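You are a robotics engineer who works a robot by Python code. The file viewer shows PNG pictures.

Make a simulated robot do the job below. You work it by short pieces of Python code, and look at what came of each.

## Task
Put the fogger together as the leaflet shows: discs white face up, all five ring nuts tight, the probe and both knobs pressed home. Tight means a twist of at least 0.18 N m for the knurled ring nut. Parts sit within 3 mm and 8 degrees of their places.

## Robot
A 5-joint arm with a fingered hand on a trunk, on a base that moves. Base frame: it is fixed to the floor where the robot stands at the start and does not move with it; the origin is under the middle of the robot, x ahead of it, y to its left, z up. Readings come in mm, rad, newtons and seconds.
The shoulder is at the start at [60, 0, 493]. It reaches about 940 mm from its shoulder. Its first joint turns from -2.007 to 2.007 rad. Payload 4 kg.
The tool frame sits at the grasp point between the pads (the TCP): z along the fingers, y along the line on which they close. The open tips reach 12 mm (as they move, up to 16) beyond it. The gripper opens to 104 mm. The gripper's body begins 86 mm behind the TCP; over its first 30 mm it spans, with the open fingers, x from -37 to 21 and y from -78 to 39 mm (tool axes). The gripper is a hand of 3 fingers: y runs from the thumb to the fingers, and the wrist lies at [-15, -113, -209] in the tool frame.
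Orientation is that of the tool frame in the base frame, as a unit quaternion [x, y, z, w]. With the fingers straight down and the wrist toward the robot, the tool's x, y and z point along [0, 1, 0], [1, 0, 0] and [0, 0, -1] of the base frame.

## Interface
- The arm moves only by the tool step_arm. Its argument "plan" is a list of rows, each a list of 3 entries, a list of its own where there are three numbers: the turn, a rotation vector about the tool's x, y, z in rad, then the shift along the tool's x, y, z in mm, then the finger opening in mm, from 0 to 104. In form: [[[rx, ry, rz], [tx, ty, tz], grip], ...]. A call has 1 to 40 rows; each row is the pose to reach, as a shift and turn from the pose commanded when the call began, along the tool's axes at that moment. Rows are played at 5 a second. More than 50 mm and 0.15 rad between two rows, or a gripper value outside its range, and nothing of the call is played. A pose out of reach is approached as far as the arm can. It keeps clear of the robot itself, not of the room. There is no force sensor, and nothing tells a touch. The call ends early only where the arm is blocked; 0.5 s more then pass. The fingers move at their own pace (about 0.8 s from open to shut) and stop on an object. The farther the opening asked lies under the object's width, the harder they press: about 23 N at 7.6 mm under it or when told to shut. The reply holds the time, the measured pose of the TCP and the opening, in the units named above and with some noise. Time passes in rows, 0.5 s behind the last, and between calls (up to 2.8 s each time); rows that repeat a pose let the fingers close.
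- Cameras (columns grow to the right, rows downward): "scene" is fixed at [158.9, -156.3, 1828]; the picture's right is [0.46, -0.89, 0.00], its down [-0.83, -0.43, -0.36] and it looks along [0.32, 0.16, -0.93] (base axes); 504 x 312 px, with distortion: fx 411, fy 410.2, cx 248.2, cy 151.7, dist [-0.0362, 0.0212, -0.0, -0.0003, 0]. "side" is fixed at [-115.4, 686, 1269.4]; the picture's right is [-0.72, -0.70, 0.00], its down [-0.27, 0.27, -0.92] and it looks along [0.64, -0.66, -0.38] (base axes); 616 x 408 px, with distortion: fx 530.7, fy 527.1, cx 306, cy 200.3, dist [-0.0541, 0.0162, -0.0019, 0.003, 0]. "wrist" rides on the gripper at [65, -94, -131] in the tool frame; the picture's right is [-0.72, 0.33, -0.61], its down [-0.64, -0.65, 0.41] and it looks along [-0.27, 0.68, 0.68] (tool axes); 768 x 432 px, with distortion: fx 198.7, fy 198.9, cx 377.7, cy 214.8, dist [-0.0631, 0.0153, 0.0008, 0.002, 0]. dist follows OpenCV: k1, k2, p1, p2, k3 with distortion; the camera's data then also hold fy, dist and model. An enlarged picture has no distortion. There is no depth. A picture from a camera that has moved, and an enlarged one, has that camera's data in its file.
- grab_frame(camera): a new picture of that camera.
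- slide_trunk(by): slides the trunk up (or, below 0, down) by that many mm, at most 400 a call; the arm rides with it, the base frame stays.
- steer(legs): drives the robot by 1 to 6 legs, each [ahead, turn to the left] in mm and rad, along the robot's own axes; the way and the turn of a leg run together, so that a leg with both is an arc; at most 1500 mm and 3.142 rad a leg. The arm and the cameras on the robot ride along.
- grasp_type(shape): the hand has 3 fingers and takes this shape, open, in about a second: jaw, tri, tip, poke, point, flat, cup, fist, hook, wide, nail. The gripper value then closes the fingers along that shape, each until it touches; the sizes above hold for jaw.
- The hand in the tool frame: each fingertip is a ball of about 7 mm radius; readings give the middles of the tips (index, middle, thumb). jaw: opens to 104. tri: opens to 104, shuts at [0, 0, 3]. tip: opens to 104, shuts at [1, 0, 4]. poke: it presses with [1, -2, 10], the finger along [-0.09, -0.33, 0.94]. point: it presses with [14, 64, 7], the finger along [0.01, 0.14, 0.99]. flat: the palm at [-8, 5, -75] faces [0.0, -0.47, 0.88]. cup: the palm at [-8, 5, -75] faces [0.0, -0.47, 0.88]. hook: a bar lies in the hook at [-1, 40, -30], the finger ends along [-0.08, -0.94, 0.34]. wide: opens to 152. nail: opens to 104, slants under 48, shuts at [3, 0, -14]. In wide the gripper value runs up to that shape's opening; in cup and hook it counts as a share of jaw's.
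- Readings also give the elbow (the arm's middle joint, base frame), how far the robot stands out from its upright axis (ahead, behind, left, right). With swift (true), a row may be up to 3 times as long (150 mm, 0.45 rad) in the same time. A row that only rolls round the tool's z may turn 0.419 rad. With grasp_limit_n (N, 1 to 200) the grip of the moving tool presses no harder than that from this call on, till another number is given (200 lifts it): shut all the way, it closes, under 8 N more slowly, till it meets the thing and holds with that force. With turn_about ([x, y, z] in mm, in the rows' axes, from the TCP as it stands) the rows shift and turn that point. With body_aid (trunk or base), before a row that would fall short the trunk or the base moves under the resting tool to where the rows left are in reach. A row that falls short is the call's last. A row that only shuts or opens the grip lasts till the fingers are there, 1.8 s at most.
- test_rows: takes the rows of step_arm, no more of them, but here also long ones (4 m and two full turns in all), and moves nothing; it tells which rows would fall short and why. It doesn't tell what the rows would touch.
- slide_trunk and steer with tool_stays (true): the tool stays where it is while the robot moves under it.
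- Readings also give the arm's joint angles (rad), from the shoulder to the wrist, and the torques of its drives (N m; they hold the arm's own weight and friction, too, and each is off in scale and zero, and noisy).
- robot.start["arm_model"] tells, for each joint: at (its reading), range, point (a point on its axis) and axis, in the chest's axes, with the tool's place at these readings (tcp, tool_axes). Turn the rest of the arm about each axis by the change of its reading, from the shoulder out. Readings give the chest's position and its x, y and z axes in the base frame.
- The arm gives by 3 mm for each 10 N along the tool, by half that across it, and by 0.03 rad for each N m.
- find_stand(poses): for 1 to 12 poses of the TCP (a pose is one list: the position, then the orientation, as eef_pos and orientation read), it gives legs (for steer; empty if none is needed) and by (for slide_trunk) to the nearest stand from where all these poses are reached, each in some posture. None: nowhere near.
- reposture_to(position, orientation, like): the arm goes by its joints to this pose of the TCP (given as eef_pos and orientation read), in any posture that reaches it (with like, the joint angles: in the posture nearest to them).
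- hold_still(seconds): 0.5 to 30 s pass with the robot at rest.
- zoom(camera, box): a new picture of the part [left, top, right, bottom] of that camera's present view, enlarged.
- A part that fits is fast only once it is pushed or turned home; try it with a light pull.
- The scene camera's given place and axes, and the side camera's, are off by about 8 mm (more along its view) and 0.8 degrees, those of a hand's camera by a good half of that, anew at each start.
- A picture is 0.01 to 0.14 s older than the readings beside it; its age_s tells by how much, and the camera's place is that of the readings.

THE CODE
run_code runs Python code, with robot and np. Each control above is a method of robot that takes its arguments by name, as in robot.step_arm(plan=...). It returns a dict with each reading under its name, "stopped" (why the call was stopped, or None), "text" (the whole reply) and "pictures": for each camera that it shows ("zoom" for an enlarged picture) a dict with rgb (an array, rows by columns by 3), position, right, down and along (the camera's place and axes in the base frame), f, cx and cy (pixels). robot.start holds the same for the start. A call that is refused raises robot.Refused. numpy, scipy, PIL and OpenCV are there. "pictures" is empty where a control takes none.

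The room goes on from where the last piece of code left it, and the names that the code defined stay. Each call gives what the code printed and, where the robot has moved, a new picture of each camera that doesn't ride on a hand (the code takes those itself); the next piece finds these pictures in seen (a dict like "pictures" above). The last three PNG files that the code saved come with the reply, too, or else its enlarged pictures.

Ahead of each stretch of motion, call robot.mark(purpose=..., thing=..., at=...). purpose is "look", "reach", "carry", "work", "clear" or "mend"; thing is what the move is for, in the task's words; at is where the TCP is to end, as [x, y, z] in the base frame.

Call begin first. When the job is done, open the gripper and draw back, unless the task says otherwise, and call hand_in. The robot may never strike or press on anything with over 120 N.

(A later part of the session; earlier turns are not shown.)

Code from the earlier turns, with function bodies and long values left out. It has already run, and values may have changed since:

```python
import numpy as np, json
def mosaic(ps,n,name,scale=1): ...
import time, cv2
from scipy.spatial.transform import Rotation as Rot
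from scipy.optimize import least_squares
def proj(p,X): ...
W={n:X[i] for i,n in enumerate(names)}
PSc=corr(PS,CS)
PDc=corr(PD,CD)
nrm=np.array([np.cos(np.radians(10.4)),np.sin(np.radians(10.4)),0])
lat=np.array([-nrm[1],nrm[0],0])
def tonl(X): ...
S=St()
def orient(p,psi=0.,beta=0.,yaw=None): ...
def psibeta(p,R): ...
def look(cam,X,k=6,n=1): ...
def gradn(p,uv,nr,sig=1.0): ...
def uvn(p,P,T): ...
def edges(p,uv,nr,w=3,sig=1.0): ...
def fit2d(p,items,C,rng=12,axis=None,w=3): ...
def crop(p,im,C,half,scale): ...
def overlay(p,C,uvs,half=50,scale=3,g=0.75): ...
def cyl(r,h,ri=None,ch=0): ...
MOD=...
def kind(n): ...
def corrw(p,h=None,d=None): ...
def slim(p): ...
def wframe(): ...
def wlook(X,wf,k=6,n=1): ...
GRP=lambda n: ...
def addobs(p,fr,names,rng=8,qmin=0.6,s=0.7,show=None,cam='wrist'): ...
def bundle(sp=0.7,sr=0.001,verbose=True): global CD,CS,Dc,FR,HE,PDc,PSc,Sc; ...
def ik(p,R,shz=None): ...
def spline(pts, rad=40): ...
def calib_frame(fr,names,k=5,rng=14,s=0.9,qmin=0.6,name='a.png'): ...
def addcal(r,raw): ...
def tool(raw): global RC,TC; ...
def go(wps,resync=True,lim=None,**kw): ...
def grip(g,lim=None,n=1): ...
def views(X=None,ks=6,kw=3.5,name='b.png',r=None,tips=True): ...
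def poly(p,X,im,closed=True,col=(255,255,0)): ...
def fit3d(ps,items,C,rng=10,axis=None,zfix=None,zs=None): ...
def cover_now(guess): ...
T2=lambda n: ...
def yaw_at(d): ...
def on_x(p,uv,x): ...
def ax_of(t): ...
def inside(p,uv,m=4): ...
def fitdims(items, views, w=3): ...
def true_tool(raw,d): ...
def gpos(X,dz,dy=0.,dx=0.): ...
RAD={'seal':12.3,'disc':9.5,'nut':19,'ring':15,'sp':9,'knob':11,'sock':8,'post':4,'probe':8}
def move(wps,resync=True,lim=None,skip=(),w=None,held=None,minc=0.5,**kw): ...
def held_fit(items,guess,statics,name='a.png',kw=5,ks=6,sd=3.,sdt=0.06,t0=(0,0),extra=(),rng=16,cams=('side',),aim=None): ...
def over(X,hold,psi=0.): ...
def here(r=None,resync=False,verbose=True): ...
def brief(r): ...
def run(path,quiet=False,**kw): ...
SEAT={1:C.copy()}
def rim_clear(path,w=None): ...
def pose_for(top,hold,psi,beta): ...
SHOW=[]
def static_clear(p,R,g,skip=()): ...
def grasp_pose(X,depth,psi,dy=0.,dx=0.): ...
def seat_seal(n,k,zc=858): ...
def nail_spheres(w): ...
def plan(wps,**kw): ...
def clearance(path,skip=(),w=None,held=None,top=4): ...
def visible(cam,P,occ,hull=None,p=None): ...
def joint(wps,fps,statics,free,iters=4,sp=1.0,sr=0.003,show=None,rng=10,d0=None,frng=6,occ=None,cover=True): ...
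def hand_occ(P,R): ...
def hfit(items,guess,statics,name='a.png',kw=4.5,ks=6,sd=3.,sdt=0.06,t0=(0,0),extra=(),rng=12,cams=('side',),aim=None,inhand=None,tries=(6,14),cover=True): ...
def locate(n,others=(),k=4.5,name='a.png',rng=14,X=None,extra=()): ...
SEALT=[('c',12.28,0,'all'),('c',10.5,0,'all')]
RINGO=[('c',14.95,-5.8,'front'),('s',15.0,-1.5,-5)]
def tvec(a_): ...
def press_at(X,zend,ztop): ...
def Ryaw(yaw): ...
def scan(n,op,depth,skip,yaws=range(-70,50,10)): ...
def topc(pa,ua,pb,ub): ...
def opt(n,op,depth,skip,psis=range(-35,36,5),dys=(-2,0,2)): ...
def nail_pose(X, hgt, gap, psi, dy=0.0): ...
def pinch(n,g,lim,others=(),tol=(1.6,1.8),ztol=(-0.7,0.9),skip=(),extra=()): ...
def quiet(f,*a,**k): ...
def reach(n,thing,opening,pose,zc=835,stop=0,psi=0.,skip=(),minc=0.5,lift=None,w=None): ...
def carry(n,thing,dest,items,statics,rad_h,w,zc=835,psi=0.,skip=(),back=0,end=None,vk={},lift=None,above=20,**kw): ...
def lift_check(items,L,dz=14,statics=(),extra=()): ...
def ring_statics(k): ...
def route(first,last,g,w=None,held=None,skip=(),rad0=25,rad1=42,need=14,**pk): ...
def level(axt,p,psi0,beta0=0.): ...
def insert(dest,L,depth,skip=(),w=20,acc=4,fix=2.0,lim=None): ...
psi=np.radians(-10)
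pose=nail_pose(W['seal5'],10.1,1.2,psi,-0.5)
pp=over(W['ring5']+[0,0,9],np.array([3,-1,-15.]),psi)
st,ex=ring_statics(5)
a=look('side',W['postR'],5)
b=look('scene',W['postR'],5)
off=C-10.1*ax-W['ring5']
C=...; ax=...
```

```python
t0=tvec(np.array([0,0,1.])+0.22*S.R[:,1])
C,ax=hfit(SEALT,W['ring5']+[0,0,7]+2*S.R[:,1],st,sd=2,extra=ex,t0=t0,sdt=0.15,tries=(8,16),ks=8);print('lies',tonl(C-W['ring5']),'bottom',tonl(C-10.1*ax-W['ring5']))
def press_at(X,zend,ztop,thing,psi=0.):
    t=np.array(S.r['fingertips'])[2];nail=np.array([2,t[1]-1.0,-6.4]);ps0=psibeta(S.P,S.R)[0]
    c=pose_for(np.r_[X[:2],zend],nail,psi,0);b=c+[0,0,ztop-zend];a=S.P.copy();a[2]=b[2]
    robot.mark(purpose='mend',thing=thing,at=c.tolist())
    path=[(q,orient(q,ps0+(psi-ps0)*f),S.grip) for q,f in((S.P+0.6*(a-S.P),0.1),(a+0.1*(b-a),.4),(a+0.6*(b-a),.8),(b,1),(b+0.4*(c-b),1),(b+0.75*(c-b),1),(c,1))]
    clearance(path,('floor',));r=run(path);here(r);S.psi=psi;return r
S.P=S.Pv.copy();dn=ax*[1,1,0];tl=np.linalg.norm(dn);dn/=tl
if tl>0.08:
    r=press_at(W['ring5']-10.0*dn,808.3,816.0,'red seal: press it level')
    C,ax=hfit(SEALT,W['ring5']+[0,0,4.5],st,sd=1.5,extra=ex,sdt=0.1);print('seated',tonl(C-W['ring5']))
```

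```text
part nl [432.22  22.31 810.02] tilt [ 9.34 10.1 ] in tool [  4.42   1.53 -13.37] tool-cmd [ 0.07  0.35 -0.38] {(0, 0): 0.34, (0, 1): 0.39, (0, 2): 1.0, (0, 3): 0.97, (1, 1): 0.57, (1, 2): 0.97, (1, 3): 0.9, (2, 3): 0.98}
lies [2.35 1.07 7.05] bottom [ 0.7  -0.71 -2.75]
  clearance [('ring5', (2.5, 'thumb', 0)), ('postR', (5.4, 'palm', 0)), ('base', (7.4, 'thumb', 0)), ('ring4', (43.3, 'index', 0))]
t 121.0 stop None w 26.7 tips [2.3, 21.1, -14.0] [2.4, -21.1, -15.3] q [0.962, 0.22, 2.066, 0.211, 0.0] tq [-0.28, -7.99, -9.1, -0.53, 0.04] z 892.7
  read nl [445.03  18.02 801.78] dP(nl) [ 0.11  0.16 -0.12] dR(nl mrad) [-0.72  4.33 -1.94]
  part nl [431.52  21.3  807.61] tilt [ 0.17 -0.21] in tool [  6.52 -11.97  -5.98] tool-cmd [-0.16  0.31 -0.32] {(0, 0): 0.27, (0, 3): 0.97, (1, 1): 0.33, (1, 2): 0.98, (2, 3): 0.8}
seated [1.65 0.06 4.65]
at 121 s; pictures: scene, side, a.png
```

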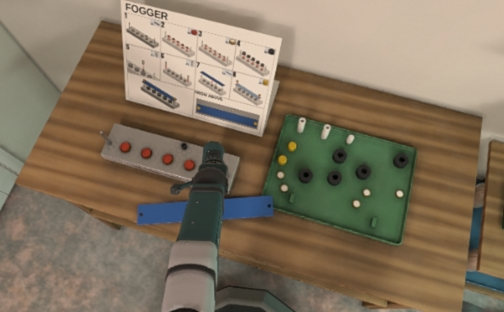

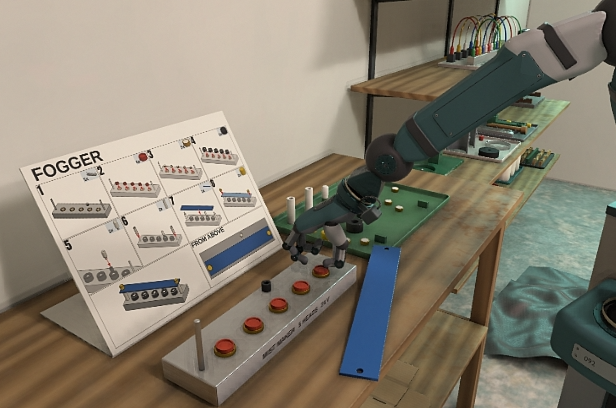

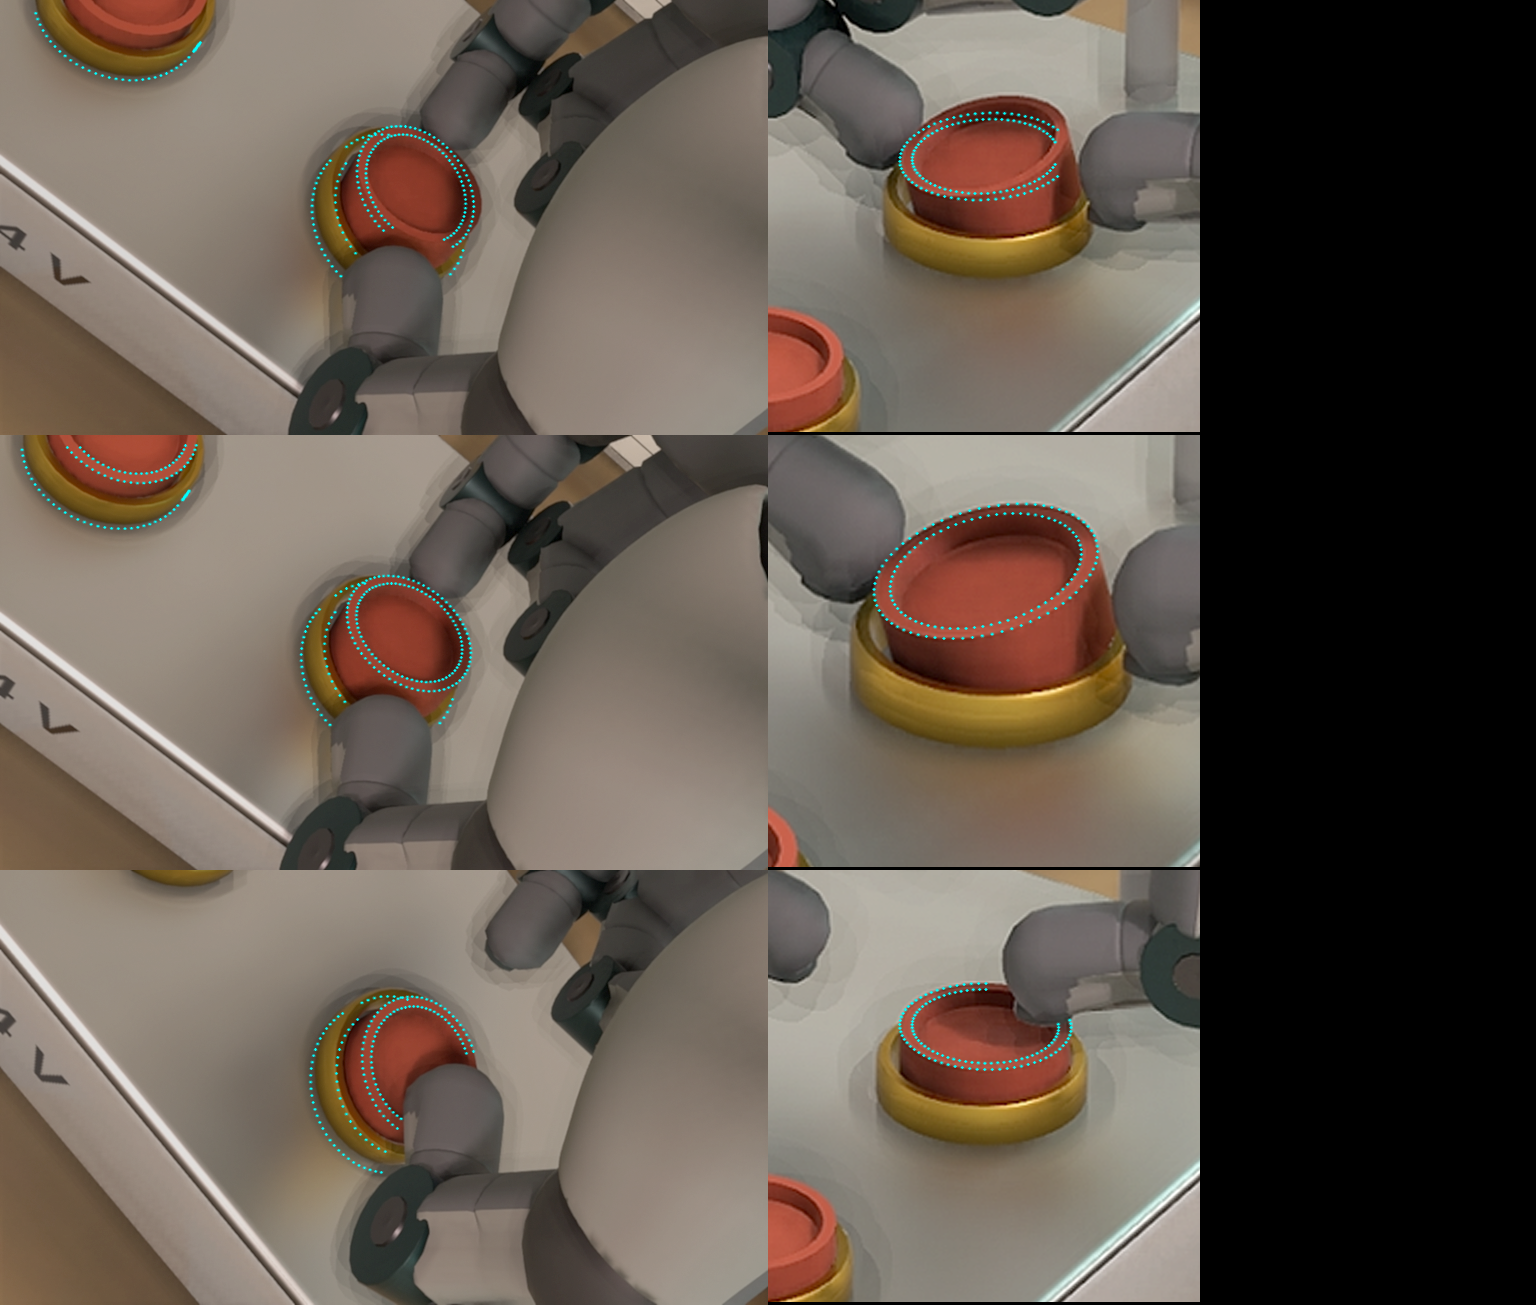

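```python
SEAT[5]=C.copy();S.P=S.Pv.copy();W['s5']=SEAT[5]
def cmp_start(cam,X,half=45):
    P0={'scene':PSc,'side':PDc}[cam];p=look(cam,X,6,3)
    s=P0['f']/p['f'];M=np.array([[s,0,P0['cx']-s*p['cx']],[0,s,P0['cy']-s*p['cy']]]);u=proj(P0,X)[0].round().astype(int)
    M[:,2]-=u-half;a=cv2.warpAffine(p['rgb'],M,(2*half,2*half),flags=cv2.INTER_CUBIC);b=P0['rgb'][u[1]-half:u[1]+half,u[0]-half:u[0]+half]
    ga,gb=[cv2.GaussianBlur(x.astype(np.float32).mean(2),(0,0),1.0) for x in(a,b)];w=np.eye(2,3,dtype=np.float32)
    cc,w=cv2.findTransformECC(gb,ga,w,cv2.MOTION_TRANSLATION,(3,100,1e-5));return w[:,2],round(cc,3)
for n,cam in[('postL','side'),('postL','scene'),('bFL','side'),('bFL','scene'),('bBL','scene'),('bBR','scene'),('sock','side'),('sock','scene'),('l2','side')]:
    try: print(n,cam,cmp_start(cam,W[n],40))
    except Exception as e: print(n,cam,'x')
ims=[]
for k in range(1,6):
    n='ring%d'%k;ps=[look('side',W[n],6,3)]+([look('scene',W[n],6,3)] if k<5 else []);sh=[]
    d,fr,Q=joint([],ps,[],[dict(items=RINGO+[('c',14.95,-0.6,(95,130)),('c',14.95,-0.6,(230,265))],C=W[n],sd=[2,2,0.05],sdt=0.001)],show=sh,frng=4);ims+=sh[:1]
    d,fs,Q2=joint([],ps,[],[dict(items=SEALT,C=SEAT[k],sd=[2,2,1 if k<5 else .05],sdt=0.001)],frng=4)
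    print(k,'ring shift',tonl(fr[0][0]-W[n]),list(Q.values()),'seal vs ring',tonl(fs[0][0]-W[n]),list(Q2.values()))
mosaic(ims,3,'a.png')
```

```text
postL side (array([0.32, 0.69], dtype=float32), 0.97)
postL scene (array([-0.22,  0.3 ], dtype=float32), 0.945)
bFL side (array([ 2.06, -0.32], dtype=float32), 0.985)
bFL scene (array([0.58, 0.79], dtype=float32), 0.998)
bBL scene (array([-1.03,  0.17], dtype=float32), 0.991)
bBR scene (array([ 1.25, -6.16], dtype=float32), 0.992)
sock side (array([-5.76, -1.15], dtype=float32), 0.987)
sock scene (array([ 0.66, -3.53], dtype=float32), 0.997)
l2 side (array([0.03, 0.22], dtype=float32), 0.997)
1 ring shift [-0.06 -0.18 -0.03] [0.55, 0.98] seal vs ring [ 0.23 -0.42  4.28] [0.99, 0.88]
2 ring shift [ 0.4  -0.11 -0.04] [0.56, 0.91] seal vs ring [ 0.59 -0.56  4.2 ] [0.98, 0.84]
3 ring shift [ 1.    0.08 -0.03] [0.69, 0.98] seal vs ring [ 0.75 -0.18  4.36] [0.93, 0.83]
4 ring shift [ 1.45  0.11 -0.03] [0.71, 0.97] seal vs ring [0.81 0.   4.3 ] [0.88, 0.86]
5 ring shift [1.84 0.63 0.  ] [0.89] seal vs ring [1.65 0.02 4.65] [0.71]
at 121 s; pictures: a.png
```

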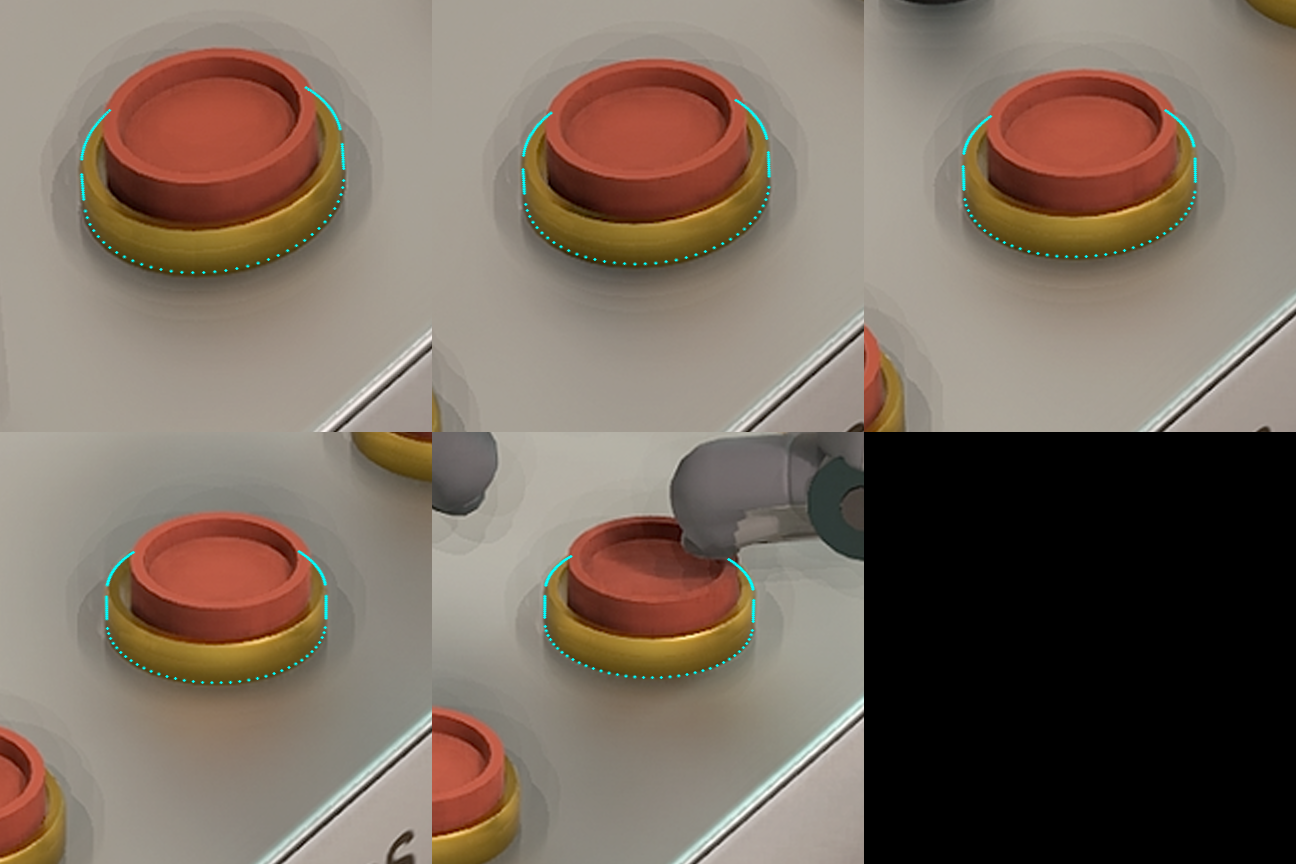

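```python
BASEF=['ring%d'%k for k in range(1,6)]+['postL','postR','sock','bFL','bFR','bBL','bBR']
for k in range(1,6): W['ring%d'%k]=W['ring%d'%k]-0.3*nrm
B0={n:W[n].copy() for n in BASEF};BC=W['ring3'].copy();BP=np.zeros(3)
def basept(X,bp): return BC+Rot.from_rotvec([0,0,bp[2]]).apply(X-BC)+[bp[0],bp[1],0]
def base_fit(feats,verbose=True):
    # feats: list of (name in B0, items, dz, cameras)
    global BP
    obs=[]
    for n,items,dz,cams in feats:
        X=basept(B0[n],BP)+[0,0,dz]
        for cam in cams:
            p=look(cam,X,6,2);u,q,_=fit2d(p,items,X,7)
            if q>0.62: obs.append((n,dz,p,u))
    def f(v): return np.concatenate([proj(p,basept(B0[n],v*[1,1,.01])+[0,0,dz])[0]-u for n,dz,p,u in obs])
    s=least_squares(f,BP*[1,1,100],loss='soft_l1');old=BP.copy();BP=s.x*[1,1,.01]
    for n in BASEF: W[n]=basept(B0[n],BP)
    if verbose: print('base shift nl',tonl([BP[0],BP[1],0])[:2],'yaw deg',np.degrees(BP[2]).round(3),'change',tonl([*(BP-old)[:2],0])[:2],np.degrees(BP[2]-old[2]).round(3),len(obs),'rms',np.sqrt(np.mean(s.fun**2)).round(2))
BP=np.r_[(1.3*nrm)[:2],0.008]
RING2=RINGO+[('c',14.95,-0.6,(95,130)),('c',14.95,-0.6,(230,265))]
base_fit([('ring%d'%k,RING2,0,('side','scene')) for k in range(1,5)]+[('sock',MOD['sock'],0,('side','scene')),('postL',MOD['post'],0,('side','scene')),('postR',MOD['post'],0,('side','scene'))])
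for k in range(1,6):
    ps=[look('side',SEAT[k],6,3)]+([look('scene',SEAT[k],6,3)] if k<5 else [])
    if k<5:
        d,fs,Q2=joint([],ps,[],[dict(items=SEALT,C=SEAT[k],sd=[2,2,.3],sdt=0.001)],frng=4);SEAT[k]=(SEAT[k]+fs[0][0])/2
    W['s%d'%k]=SEAT[k];print(k,tonl(SEAT[k]-W['ring%d'%k]))
MOD['disc']=[('c',7.67,0,'all'),('c',9.45,-0.8,'back'),('c',9.25,-8.4,'front'),('s',9.5,-1.5,-7)]
SHOW.clear()
pose=nail_pose(W['disc5'],8.5,0.6,0.,0.3)
r=reach('disc5','disc',26,pose,psi=0.,stop=14,zc=822,skip=('s5','ring5'))
P,R=locate('disc5',['disc1','knob2','nut1'],extra=[W['knob2']])
```

```text
base shift nl [1.22 0.07] yaw deg 0.529 change [-0.08  0.07] 0.07 12 rms 0.73
1 [ 0.29 -0.38  4.38]
2 [-0.05 -0.39  4.45]
3 [-0.31 -0.11  4.48]
4 [-0.79  0.08  4.41]
5 [-0.42 -0.01  4.65]
  at grasp ('coverE1', 5.3, 'thumb', np.float64(11.3)) via [array([530.  ,  18.17, 822.  ])]
  clearance [('base', (11.8, 'index', 0)), ('coverE1', (12.0, 'thumb', 11)), ('disc1', (12.7, 'index', 11)), ('nut1', (12.9, 'middle', 11))]
t 123.7 stop None w 26.7 tips [2.3, 21.1, -14.0] [2.4, -21.1, -15.3] q [1.351, 0.243, 2.142, 0.113, -0.003] tq [-0.12, -8.3, -8.65, -0.49, 0.0] z 892.7
  read nl [ 451.98 -179.02  771.84] dP(nl) [ 0.95 -0.32 -0.41] dR(nl mrad) [-2.43  2.36 -0.49]
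  seen: tool-cmd [ 0.87 -0.89 -1.15] disc5 in tool [ 2.78 -1.58 -1.95] [0.78, 0.77, 0.72, 0.98]
at 124 s; pictures: scene, side, a.png
```

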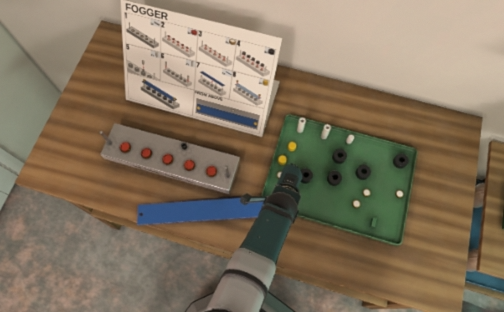

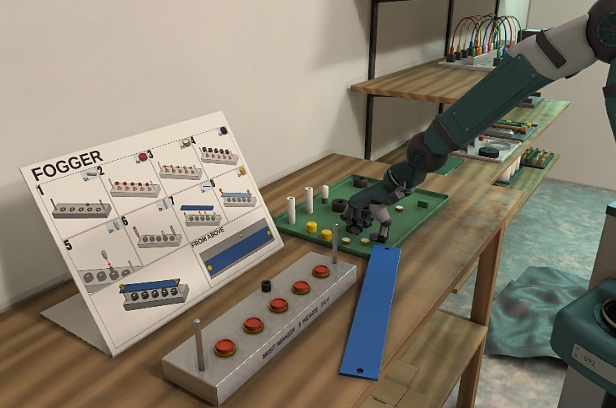

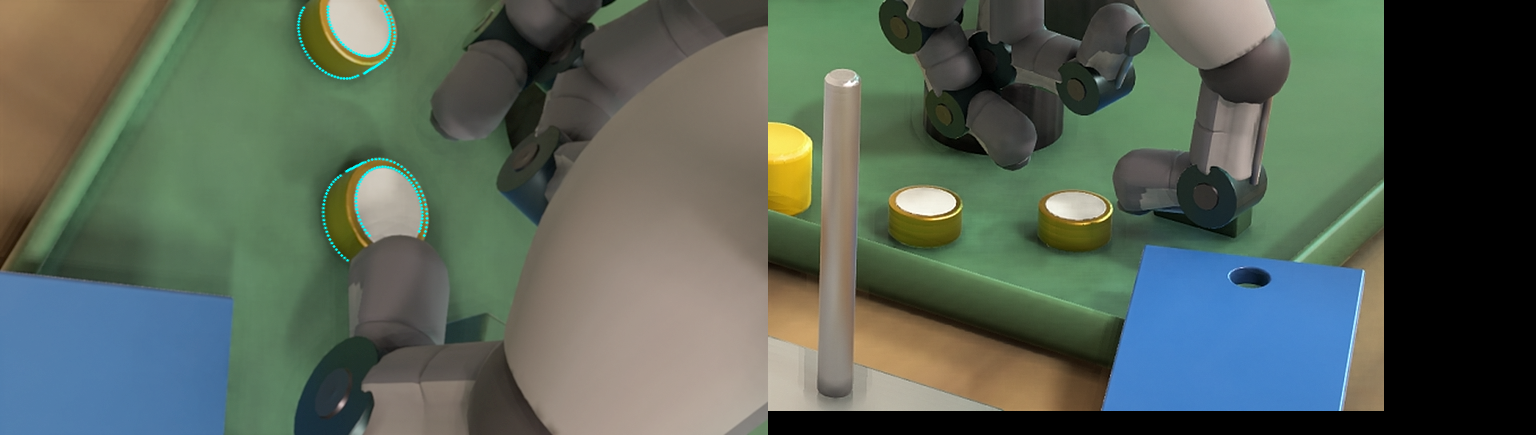

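```python
import inspect
print(tonl(S.P),tonl(S.tgt),S.grip,S.psi)
r=pinch('disc5',0,5,['disc1','knob2','nut1'],extra=[W['knob2']])
st=[(MOD[kind(m)],W[m]) for m in ['disc1','knob2','nut1']]
hfit(MOD['disc'],W['disc5'],st,sd=2,extra=[W['knob2']])
```

```text
[ 451.03 -178.7   772.25] [ 451.03 -178.7   758.25] 26.0 0.0
  seen: tool-cmd [ 0.87 -0.88 -1.14] disc5 in tool [ 2.77 -1.57 -1.94] [0.78, 0.75, 0.72, 0.98]
  clearance [('coverE1', (5.3, 'thumb', 2)), ('nut1', (5.9, 'middle', 2)), ('disc1', (6.4, 'index', 2)), ('cover0', (6.9, 'thumb', 2))]
t 124.8 stop None w 26.7 tips [2.3, 21.1, -14.0] [2.4, -21.1, -15.3] q [1.349, 0.269, 2.152, 0.077, -0.003] tq [-0.26, -8.21, -8.91, -0.44, 0.03] z 892.7
  read nl [ 451.84 -178.48  758.81] dP(nl) [0.81 0.21 0.56] dR(nl mrad) [-1.48  2.27  0.15]
  seen: tool-cmd [ 0.57  0.17 -0.1 ] disc5 in tool [  1.75  -1.19 -14.89] [0.79, 0.71, 0.65, 0.94]
t 126.1 stop None w 14.7 tips [3.4, 14.1, -14.0] [2.3, -15.1, -15.9] q [1.349, 0.269, 2.152, 0.077, -0.003] tq [-0.3, -8.48, -8.64, -0.43, 0.03] z 892.7
  read nl [ 451.8  -178.53  758.98] dP(nl) [ 0.2  -0.    0.82] dR(nl mrad) [-1.54  1.9   0.1 ]
  part nl [ 450.48 -176.11  773.26] tilt [0.46 0.5 ] in tool [  2.12  -1.17 -14.94] tool-cmd [-0.23  0.18  0.16] {(0, 0): 0.77, (0, 3): 0.89, (1, 0): 0.67, (1, 1): 0.94, (2, 3): 0.98}
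at 126 s; pictures: scene, side, a.png
```

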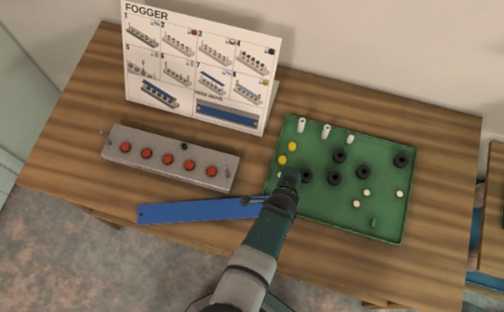

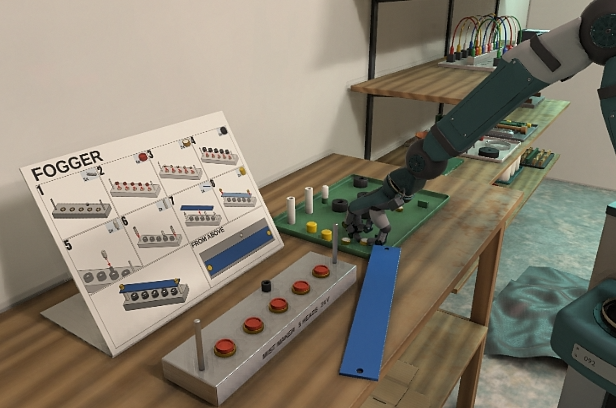

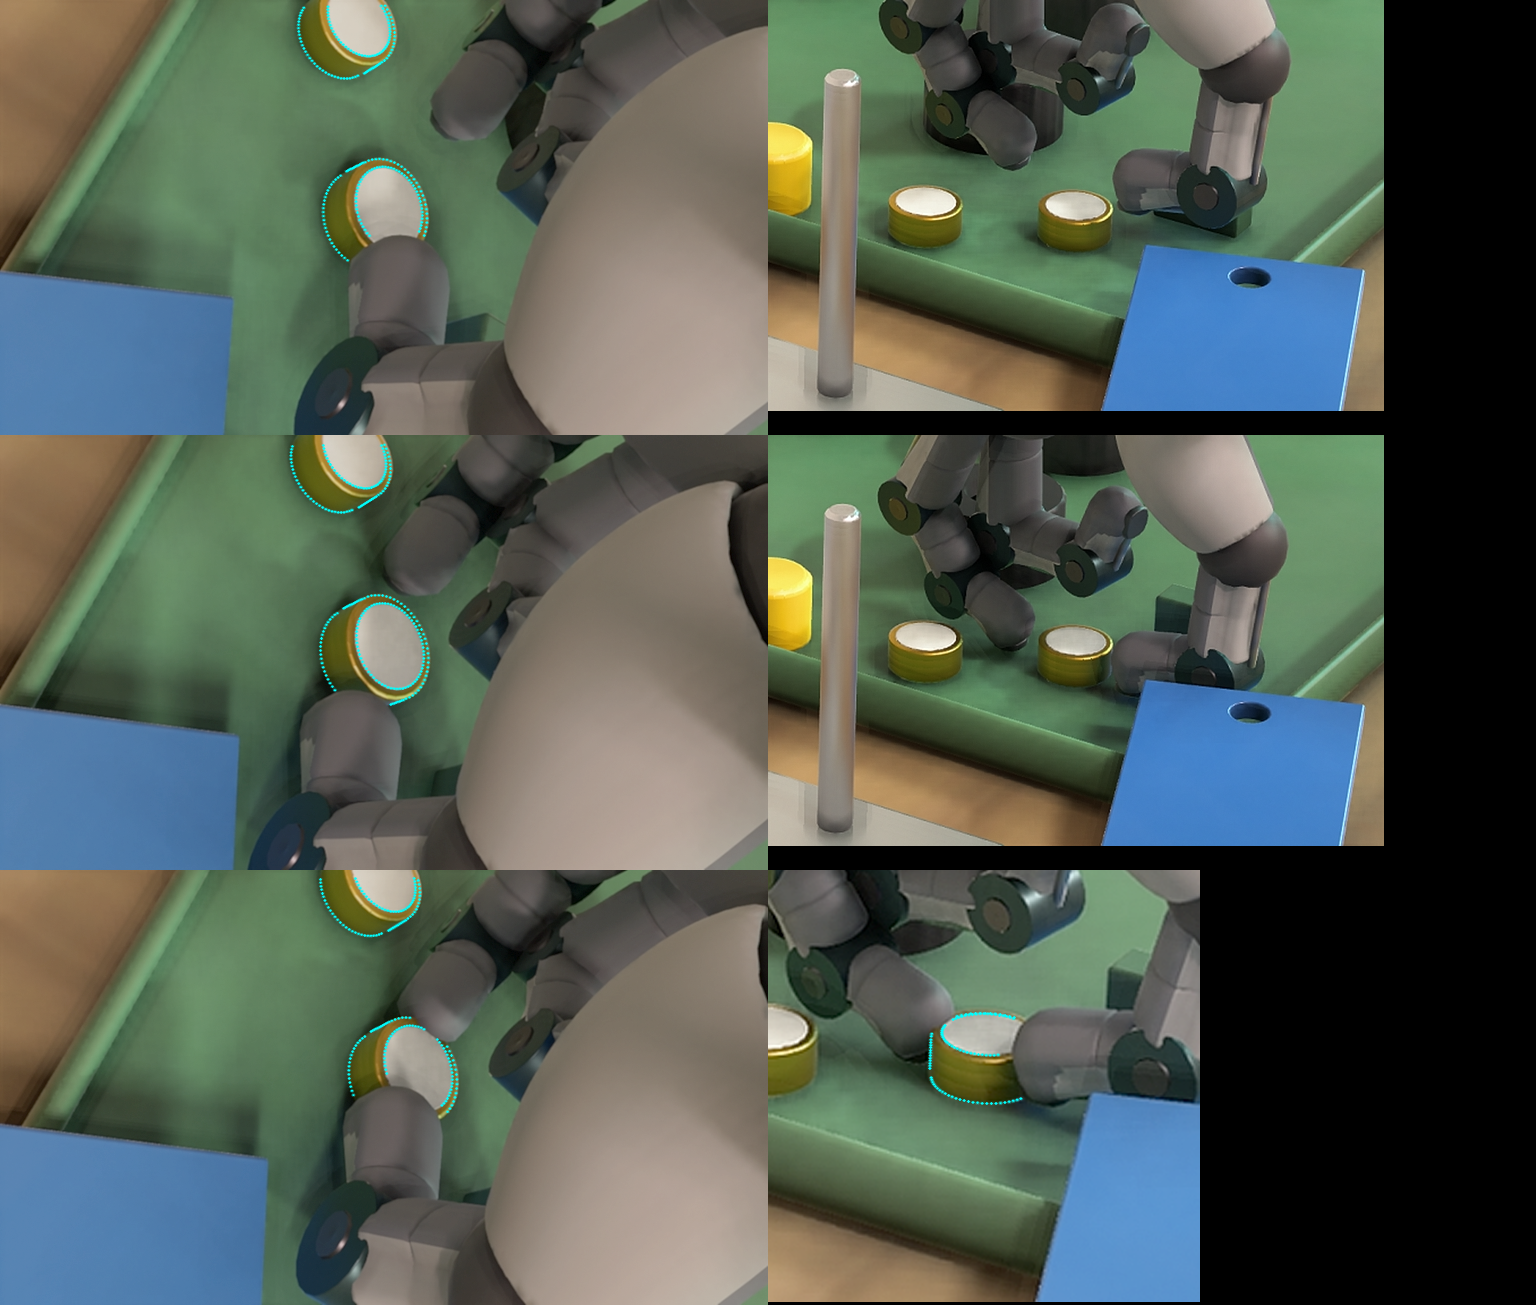

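```python
robot.mark(purpose='carry',thing='disc',at=(SEAT[1]+[0,0,-6]).tolist())
st=[(MOD[kind(m)],W[m]) for m in ['disc1','knob2']]
lift_check(MOD['disc'],8.5,statics=st,extra=[W['knob2']])
st,ex=ring_statics(1);st+=[(RINGO,W['ring2']),(SEALT,SEAT[2])];ex=[W['ring2']]
C,ax=carry('disc5','disc',SEAT[1]+[0,0,8.5+7],MOD['disc'],st,(9.5,8.5),15,zc=835,psi=0.,skip=('s1','ring1'),extra=ex,end=8)
print(tonl(SEAT[1]))
```

```text
t 127.2 stop None w 13.6 tips [3.3, 13.9, -12.4] [2.3, -15.1, -15.9] q [1.349, 0.236, 2.145, 0.115, -0.003] tq [-0.24, -8.39, -9.14, -0.4, 0.02] z 892.7
  part nl [ 450.29 -176.88  786.23] tilt [0.24 0.58] in tool [  1.75  -0.43 -13.57] tool-cmd [-0.99 -0.23  0.42] {(0, 0): 0.77, (0, 2): 0.86, (1, 0): 0.67, (1, 1): 0.96, (2, 2): 0.98}
  clearance [('nut1', (14.0, 'middle', 0)), ('coverE1', (14.7, 'thumb', 0)), ('disc1', (14.9, 'index', 0)), ('supL2', (15.0, 'held', 0))]
t 130.9 stop None w 12.8 tips [4.3, 12.8, -12.8] [5.1, -15.9, -14.6] q [0.557, 0.485, 1.642, 0.372, 0.005] tq [-0.27, -11.73, -9.96, -0.52, 0.05] z 892.7
  read nl [431.86 268.04 810.8 ] dP(nl) [-0.44  0.35  1.52] dR(nl mrad) [ 1.62  4.58 -4.75]
  part nl [428.56 269.43 822.84] tilt [-3.28 -2.06] in tool [  2.77  -1.71 -13.22] tool-cmd [-0.73  0.65  0.33] {(0, 0): 0.88, (0, 1): 0.69, (0, 4): 0.79, (1, 2): 0.12, (1, 3): 0.89, (2, 4): 0.97}
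[430.88 268.79 807.35]
at 131 s; pictures: scene, side, a.png
```

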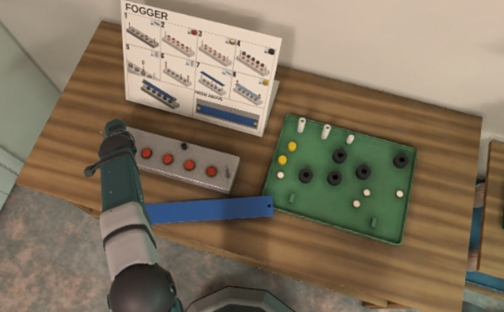

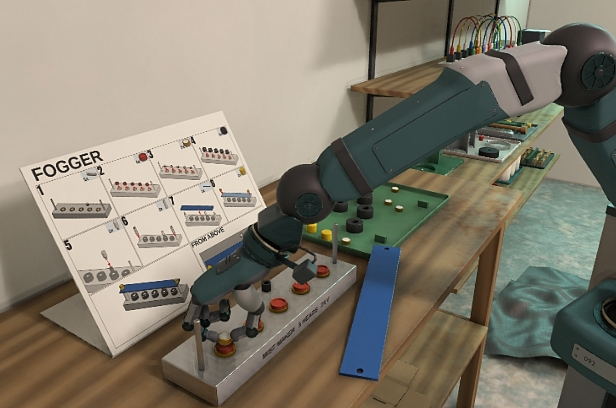

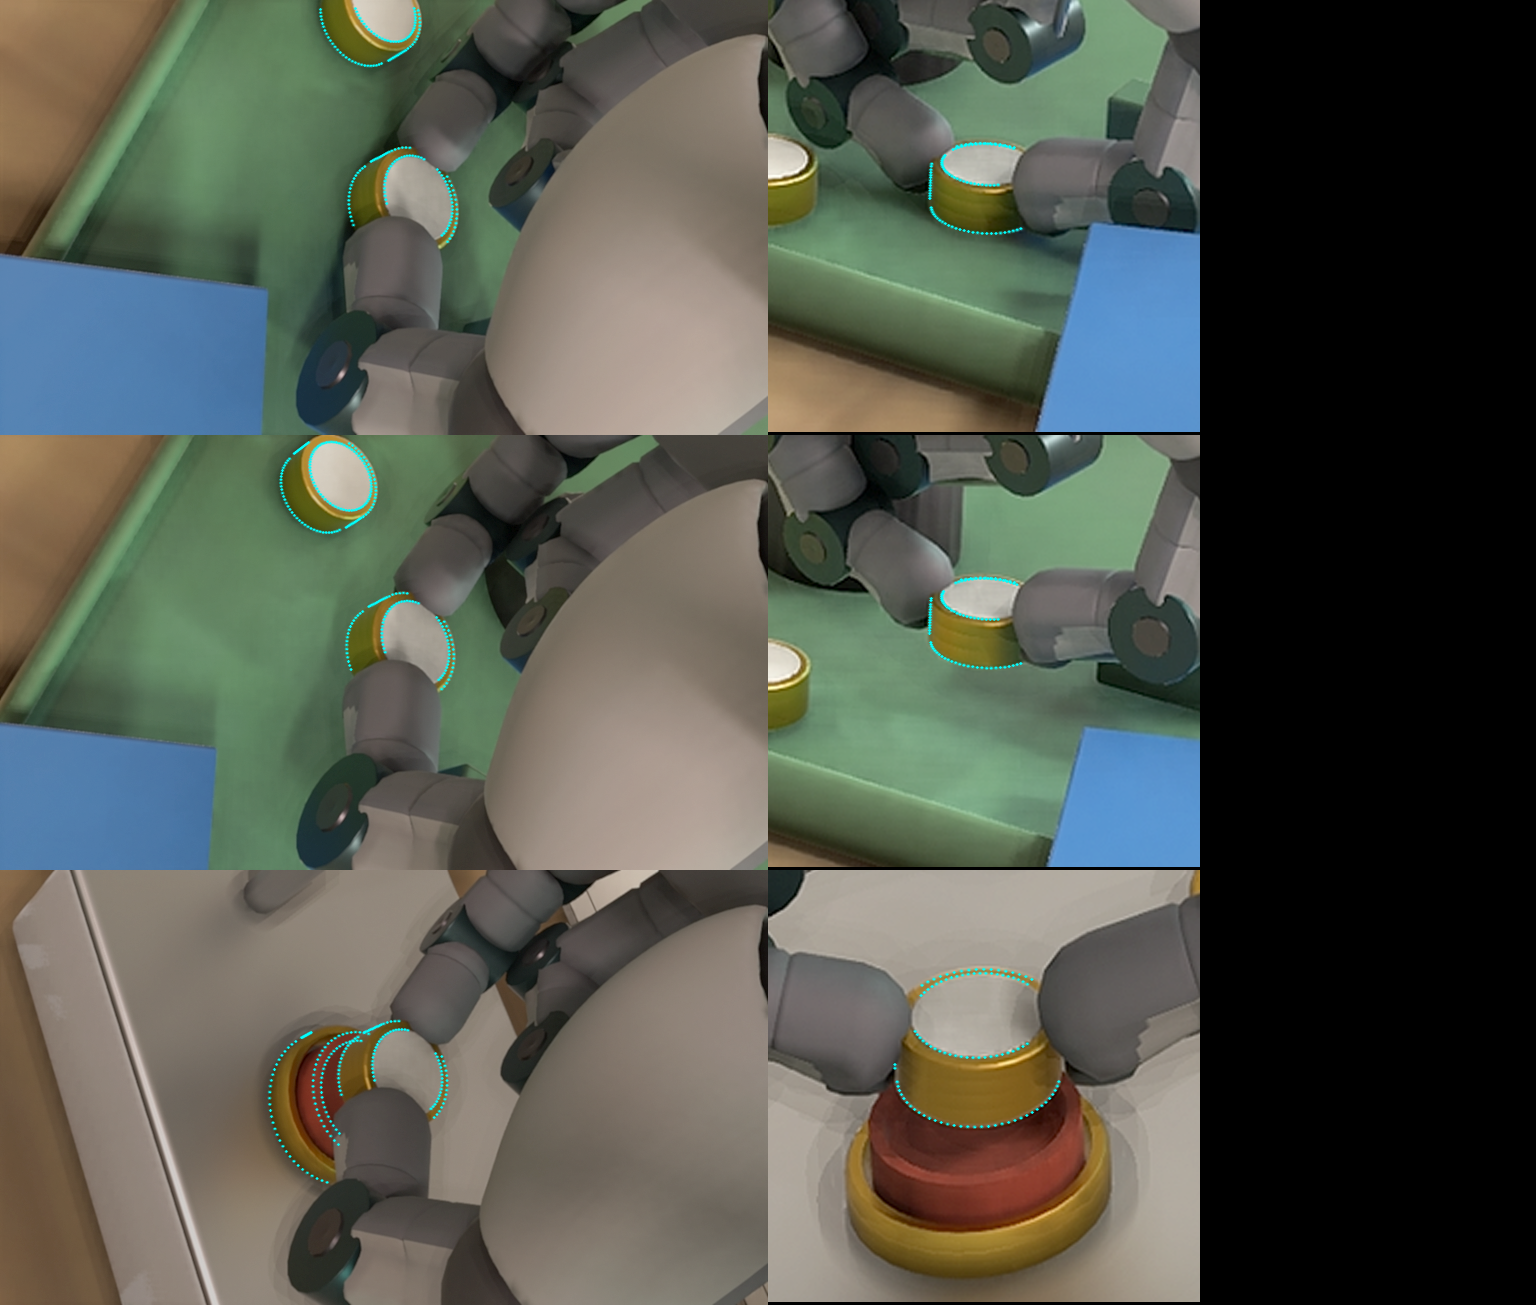

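```python
r=insert(SEAT[1],8.5,0.2,skip=('s1','ring1'),w=14)
st=[(RINGO,W['ring1']),(SEALT,SEAT[1]),(RINGO,W['ring2']),(SEALT,SEAT[2])]
C,ax=hfit(MOD['disc'],None,st,inhand=S.hold,extra=[W['ring2']]);print(tonl(C-8.5*ax-SEAT[1]))
```

```text
levelled psi,beta [-0.63  3.85]
  clearance [('base', (10.4, 'index', 4)), ('postL', (15.3, 'palm', 4)), ('ring2', (28.8, 'thumb', 4)), ('s2', (28.8, 'thumb', 4))]
t 132.3 stop None w 12.8 tips [4.3, 12.8, -12.8] [5.1, -15.9, -14.6] q [0.56, 0.522, 1.585, 0.456, 0.01] tq [-0.29, -11.52, -9.94, -0.5, 0.03] z 892.7
  read nl [432.92 266.49 803.19] dP(nl) [-0.18 -0.69  0.88] dR(nl mrad) [ 0.19 -0.54 -0.45]
  part nl [430.35 268.48 815.89] tilt [-0.53 -0.98] in tool [  2.94  -1.88 -13.26] tool-cmd [-0.21 -0.35  0.2 ] {(0, 0): 0.79, (0, 1): 0.69, (0, 4): 0.99, (1, 2): 0.28, (1, 3): 0.88, (2, 4): 0.9}
[-0.45 -0.16  0.04]
at 132 s; pictures: scene, side, a.png
```

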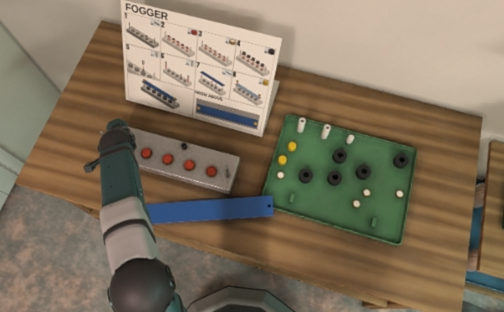

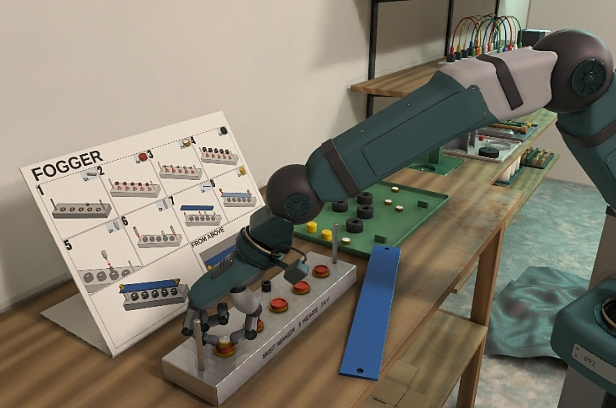

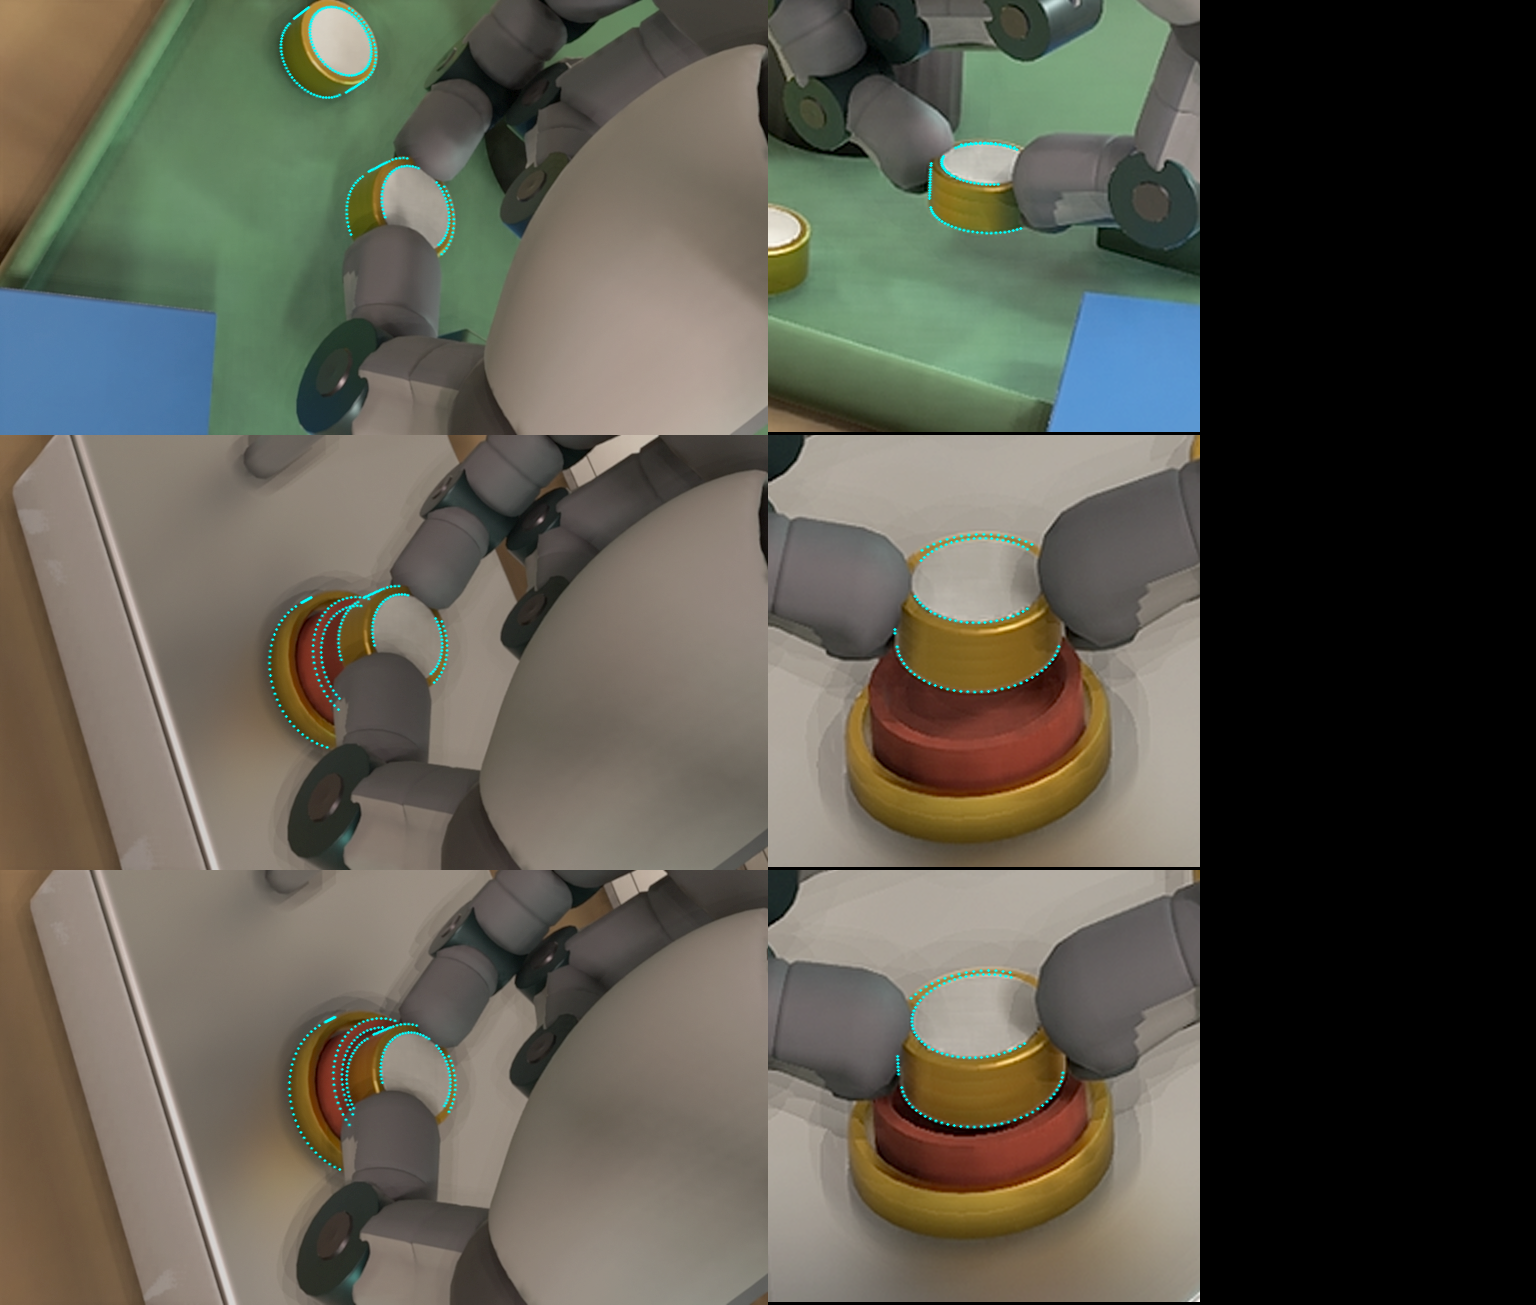

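```python
p=S.P+0.4*nrm+0.15*lat+[0,0,-0.7]
run([(p,S.R.copy(),S.grip)])
robot.mark(purpose='clear',thing='disc',at=S.P.tolist())
r=grip(30)
C,ax=hfit(MOD['disc'],SEAT[1]+[0,0,4.5],st,sd=2,sdt=.15,extra=[W['ring2']]);print(tonl(C-SEAT[1]))
```

```text
t 132.9 stop None w 12.5 tips [4.3, 12.8, -12.8] [5.1, -15.9, -14.6] q [0.56, 0.527, 1.581, 0.454, 0.01] tq [-0.11, -11.87, -9.77, -0.38, 0.01] z 892.7
t 134.1 stop None w 30.1 tips [1.8, 22.3, -12.6] [2.0, -24.5, -14.8] q [0.56, 0.527, 1.581, 0.454, 0.01] tq [-0.25, -11.68, -10.36, -0.43, 0.02] z 892.7
  read nl [432.51 267.02 801.79] dP(nl) [-0.99 -0.31  0.18] dR(nl mrad) [-0.03 -2.41 -0.87]
  part nl [431.36 268.73 814.04] tilt [-1.81  0.11] in tool [  2.87  -1.92 -12.86] tool-cmd [ 0.44 -0.15 -0.53] {(0, 0): 0.9, (0, 1): 0.63, (0, 4): 0.89, (1, 2): 0.34, (1, 3): 1.0, (2, 4): 0.88}
[ 0.48 -0.05  6.7 ]
at 134 s; pictures: scene, side, a.png
```

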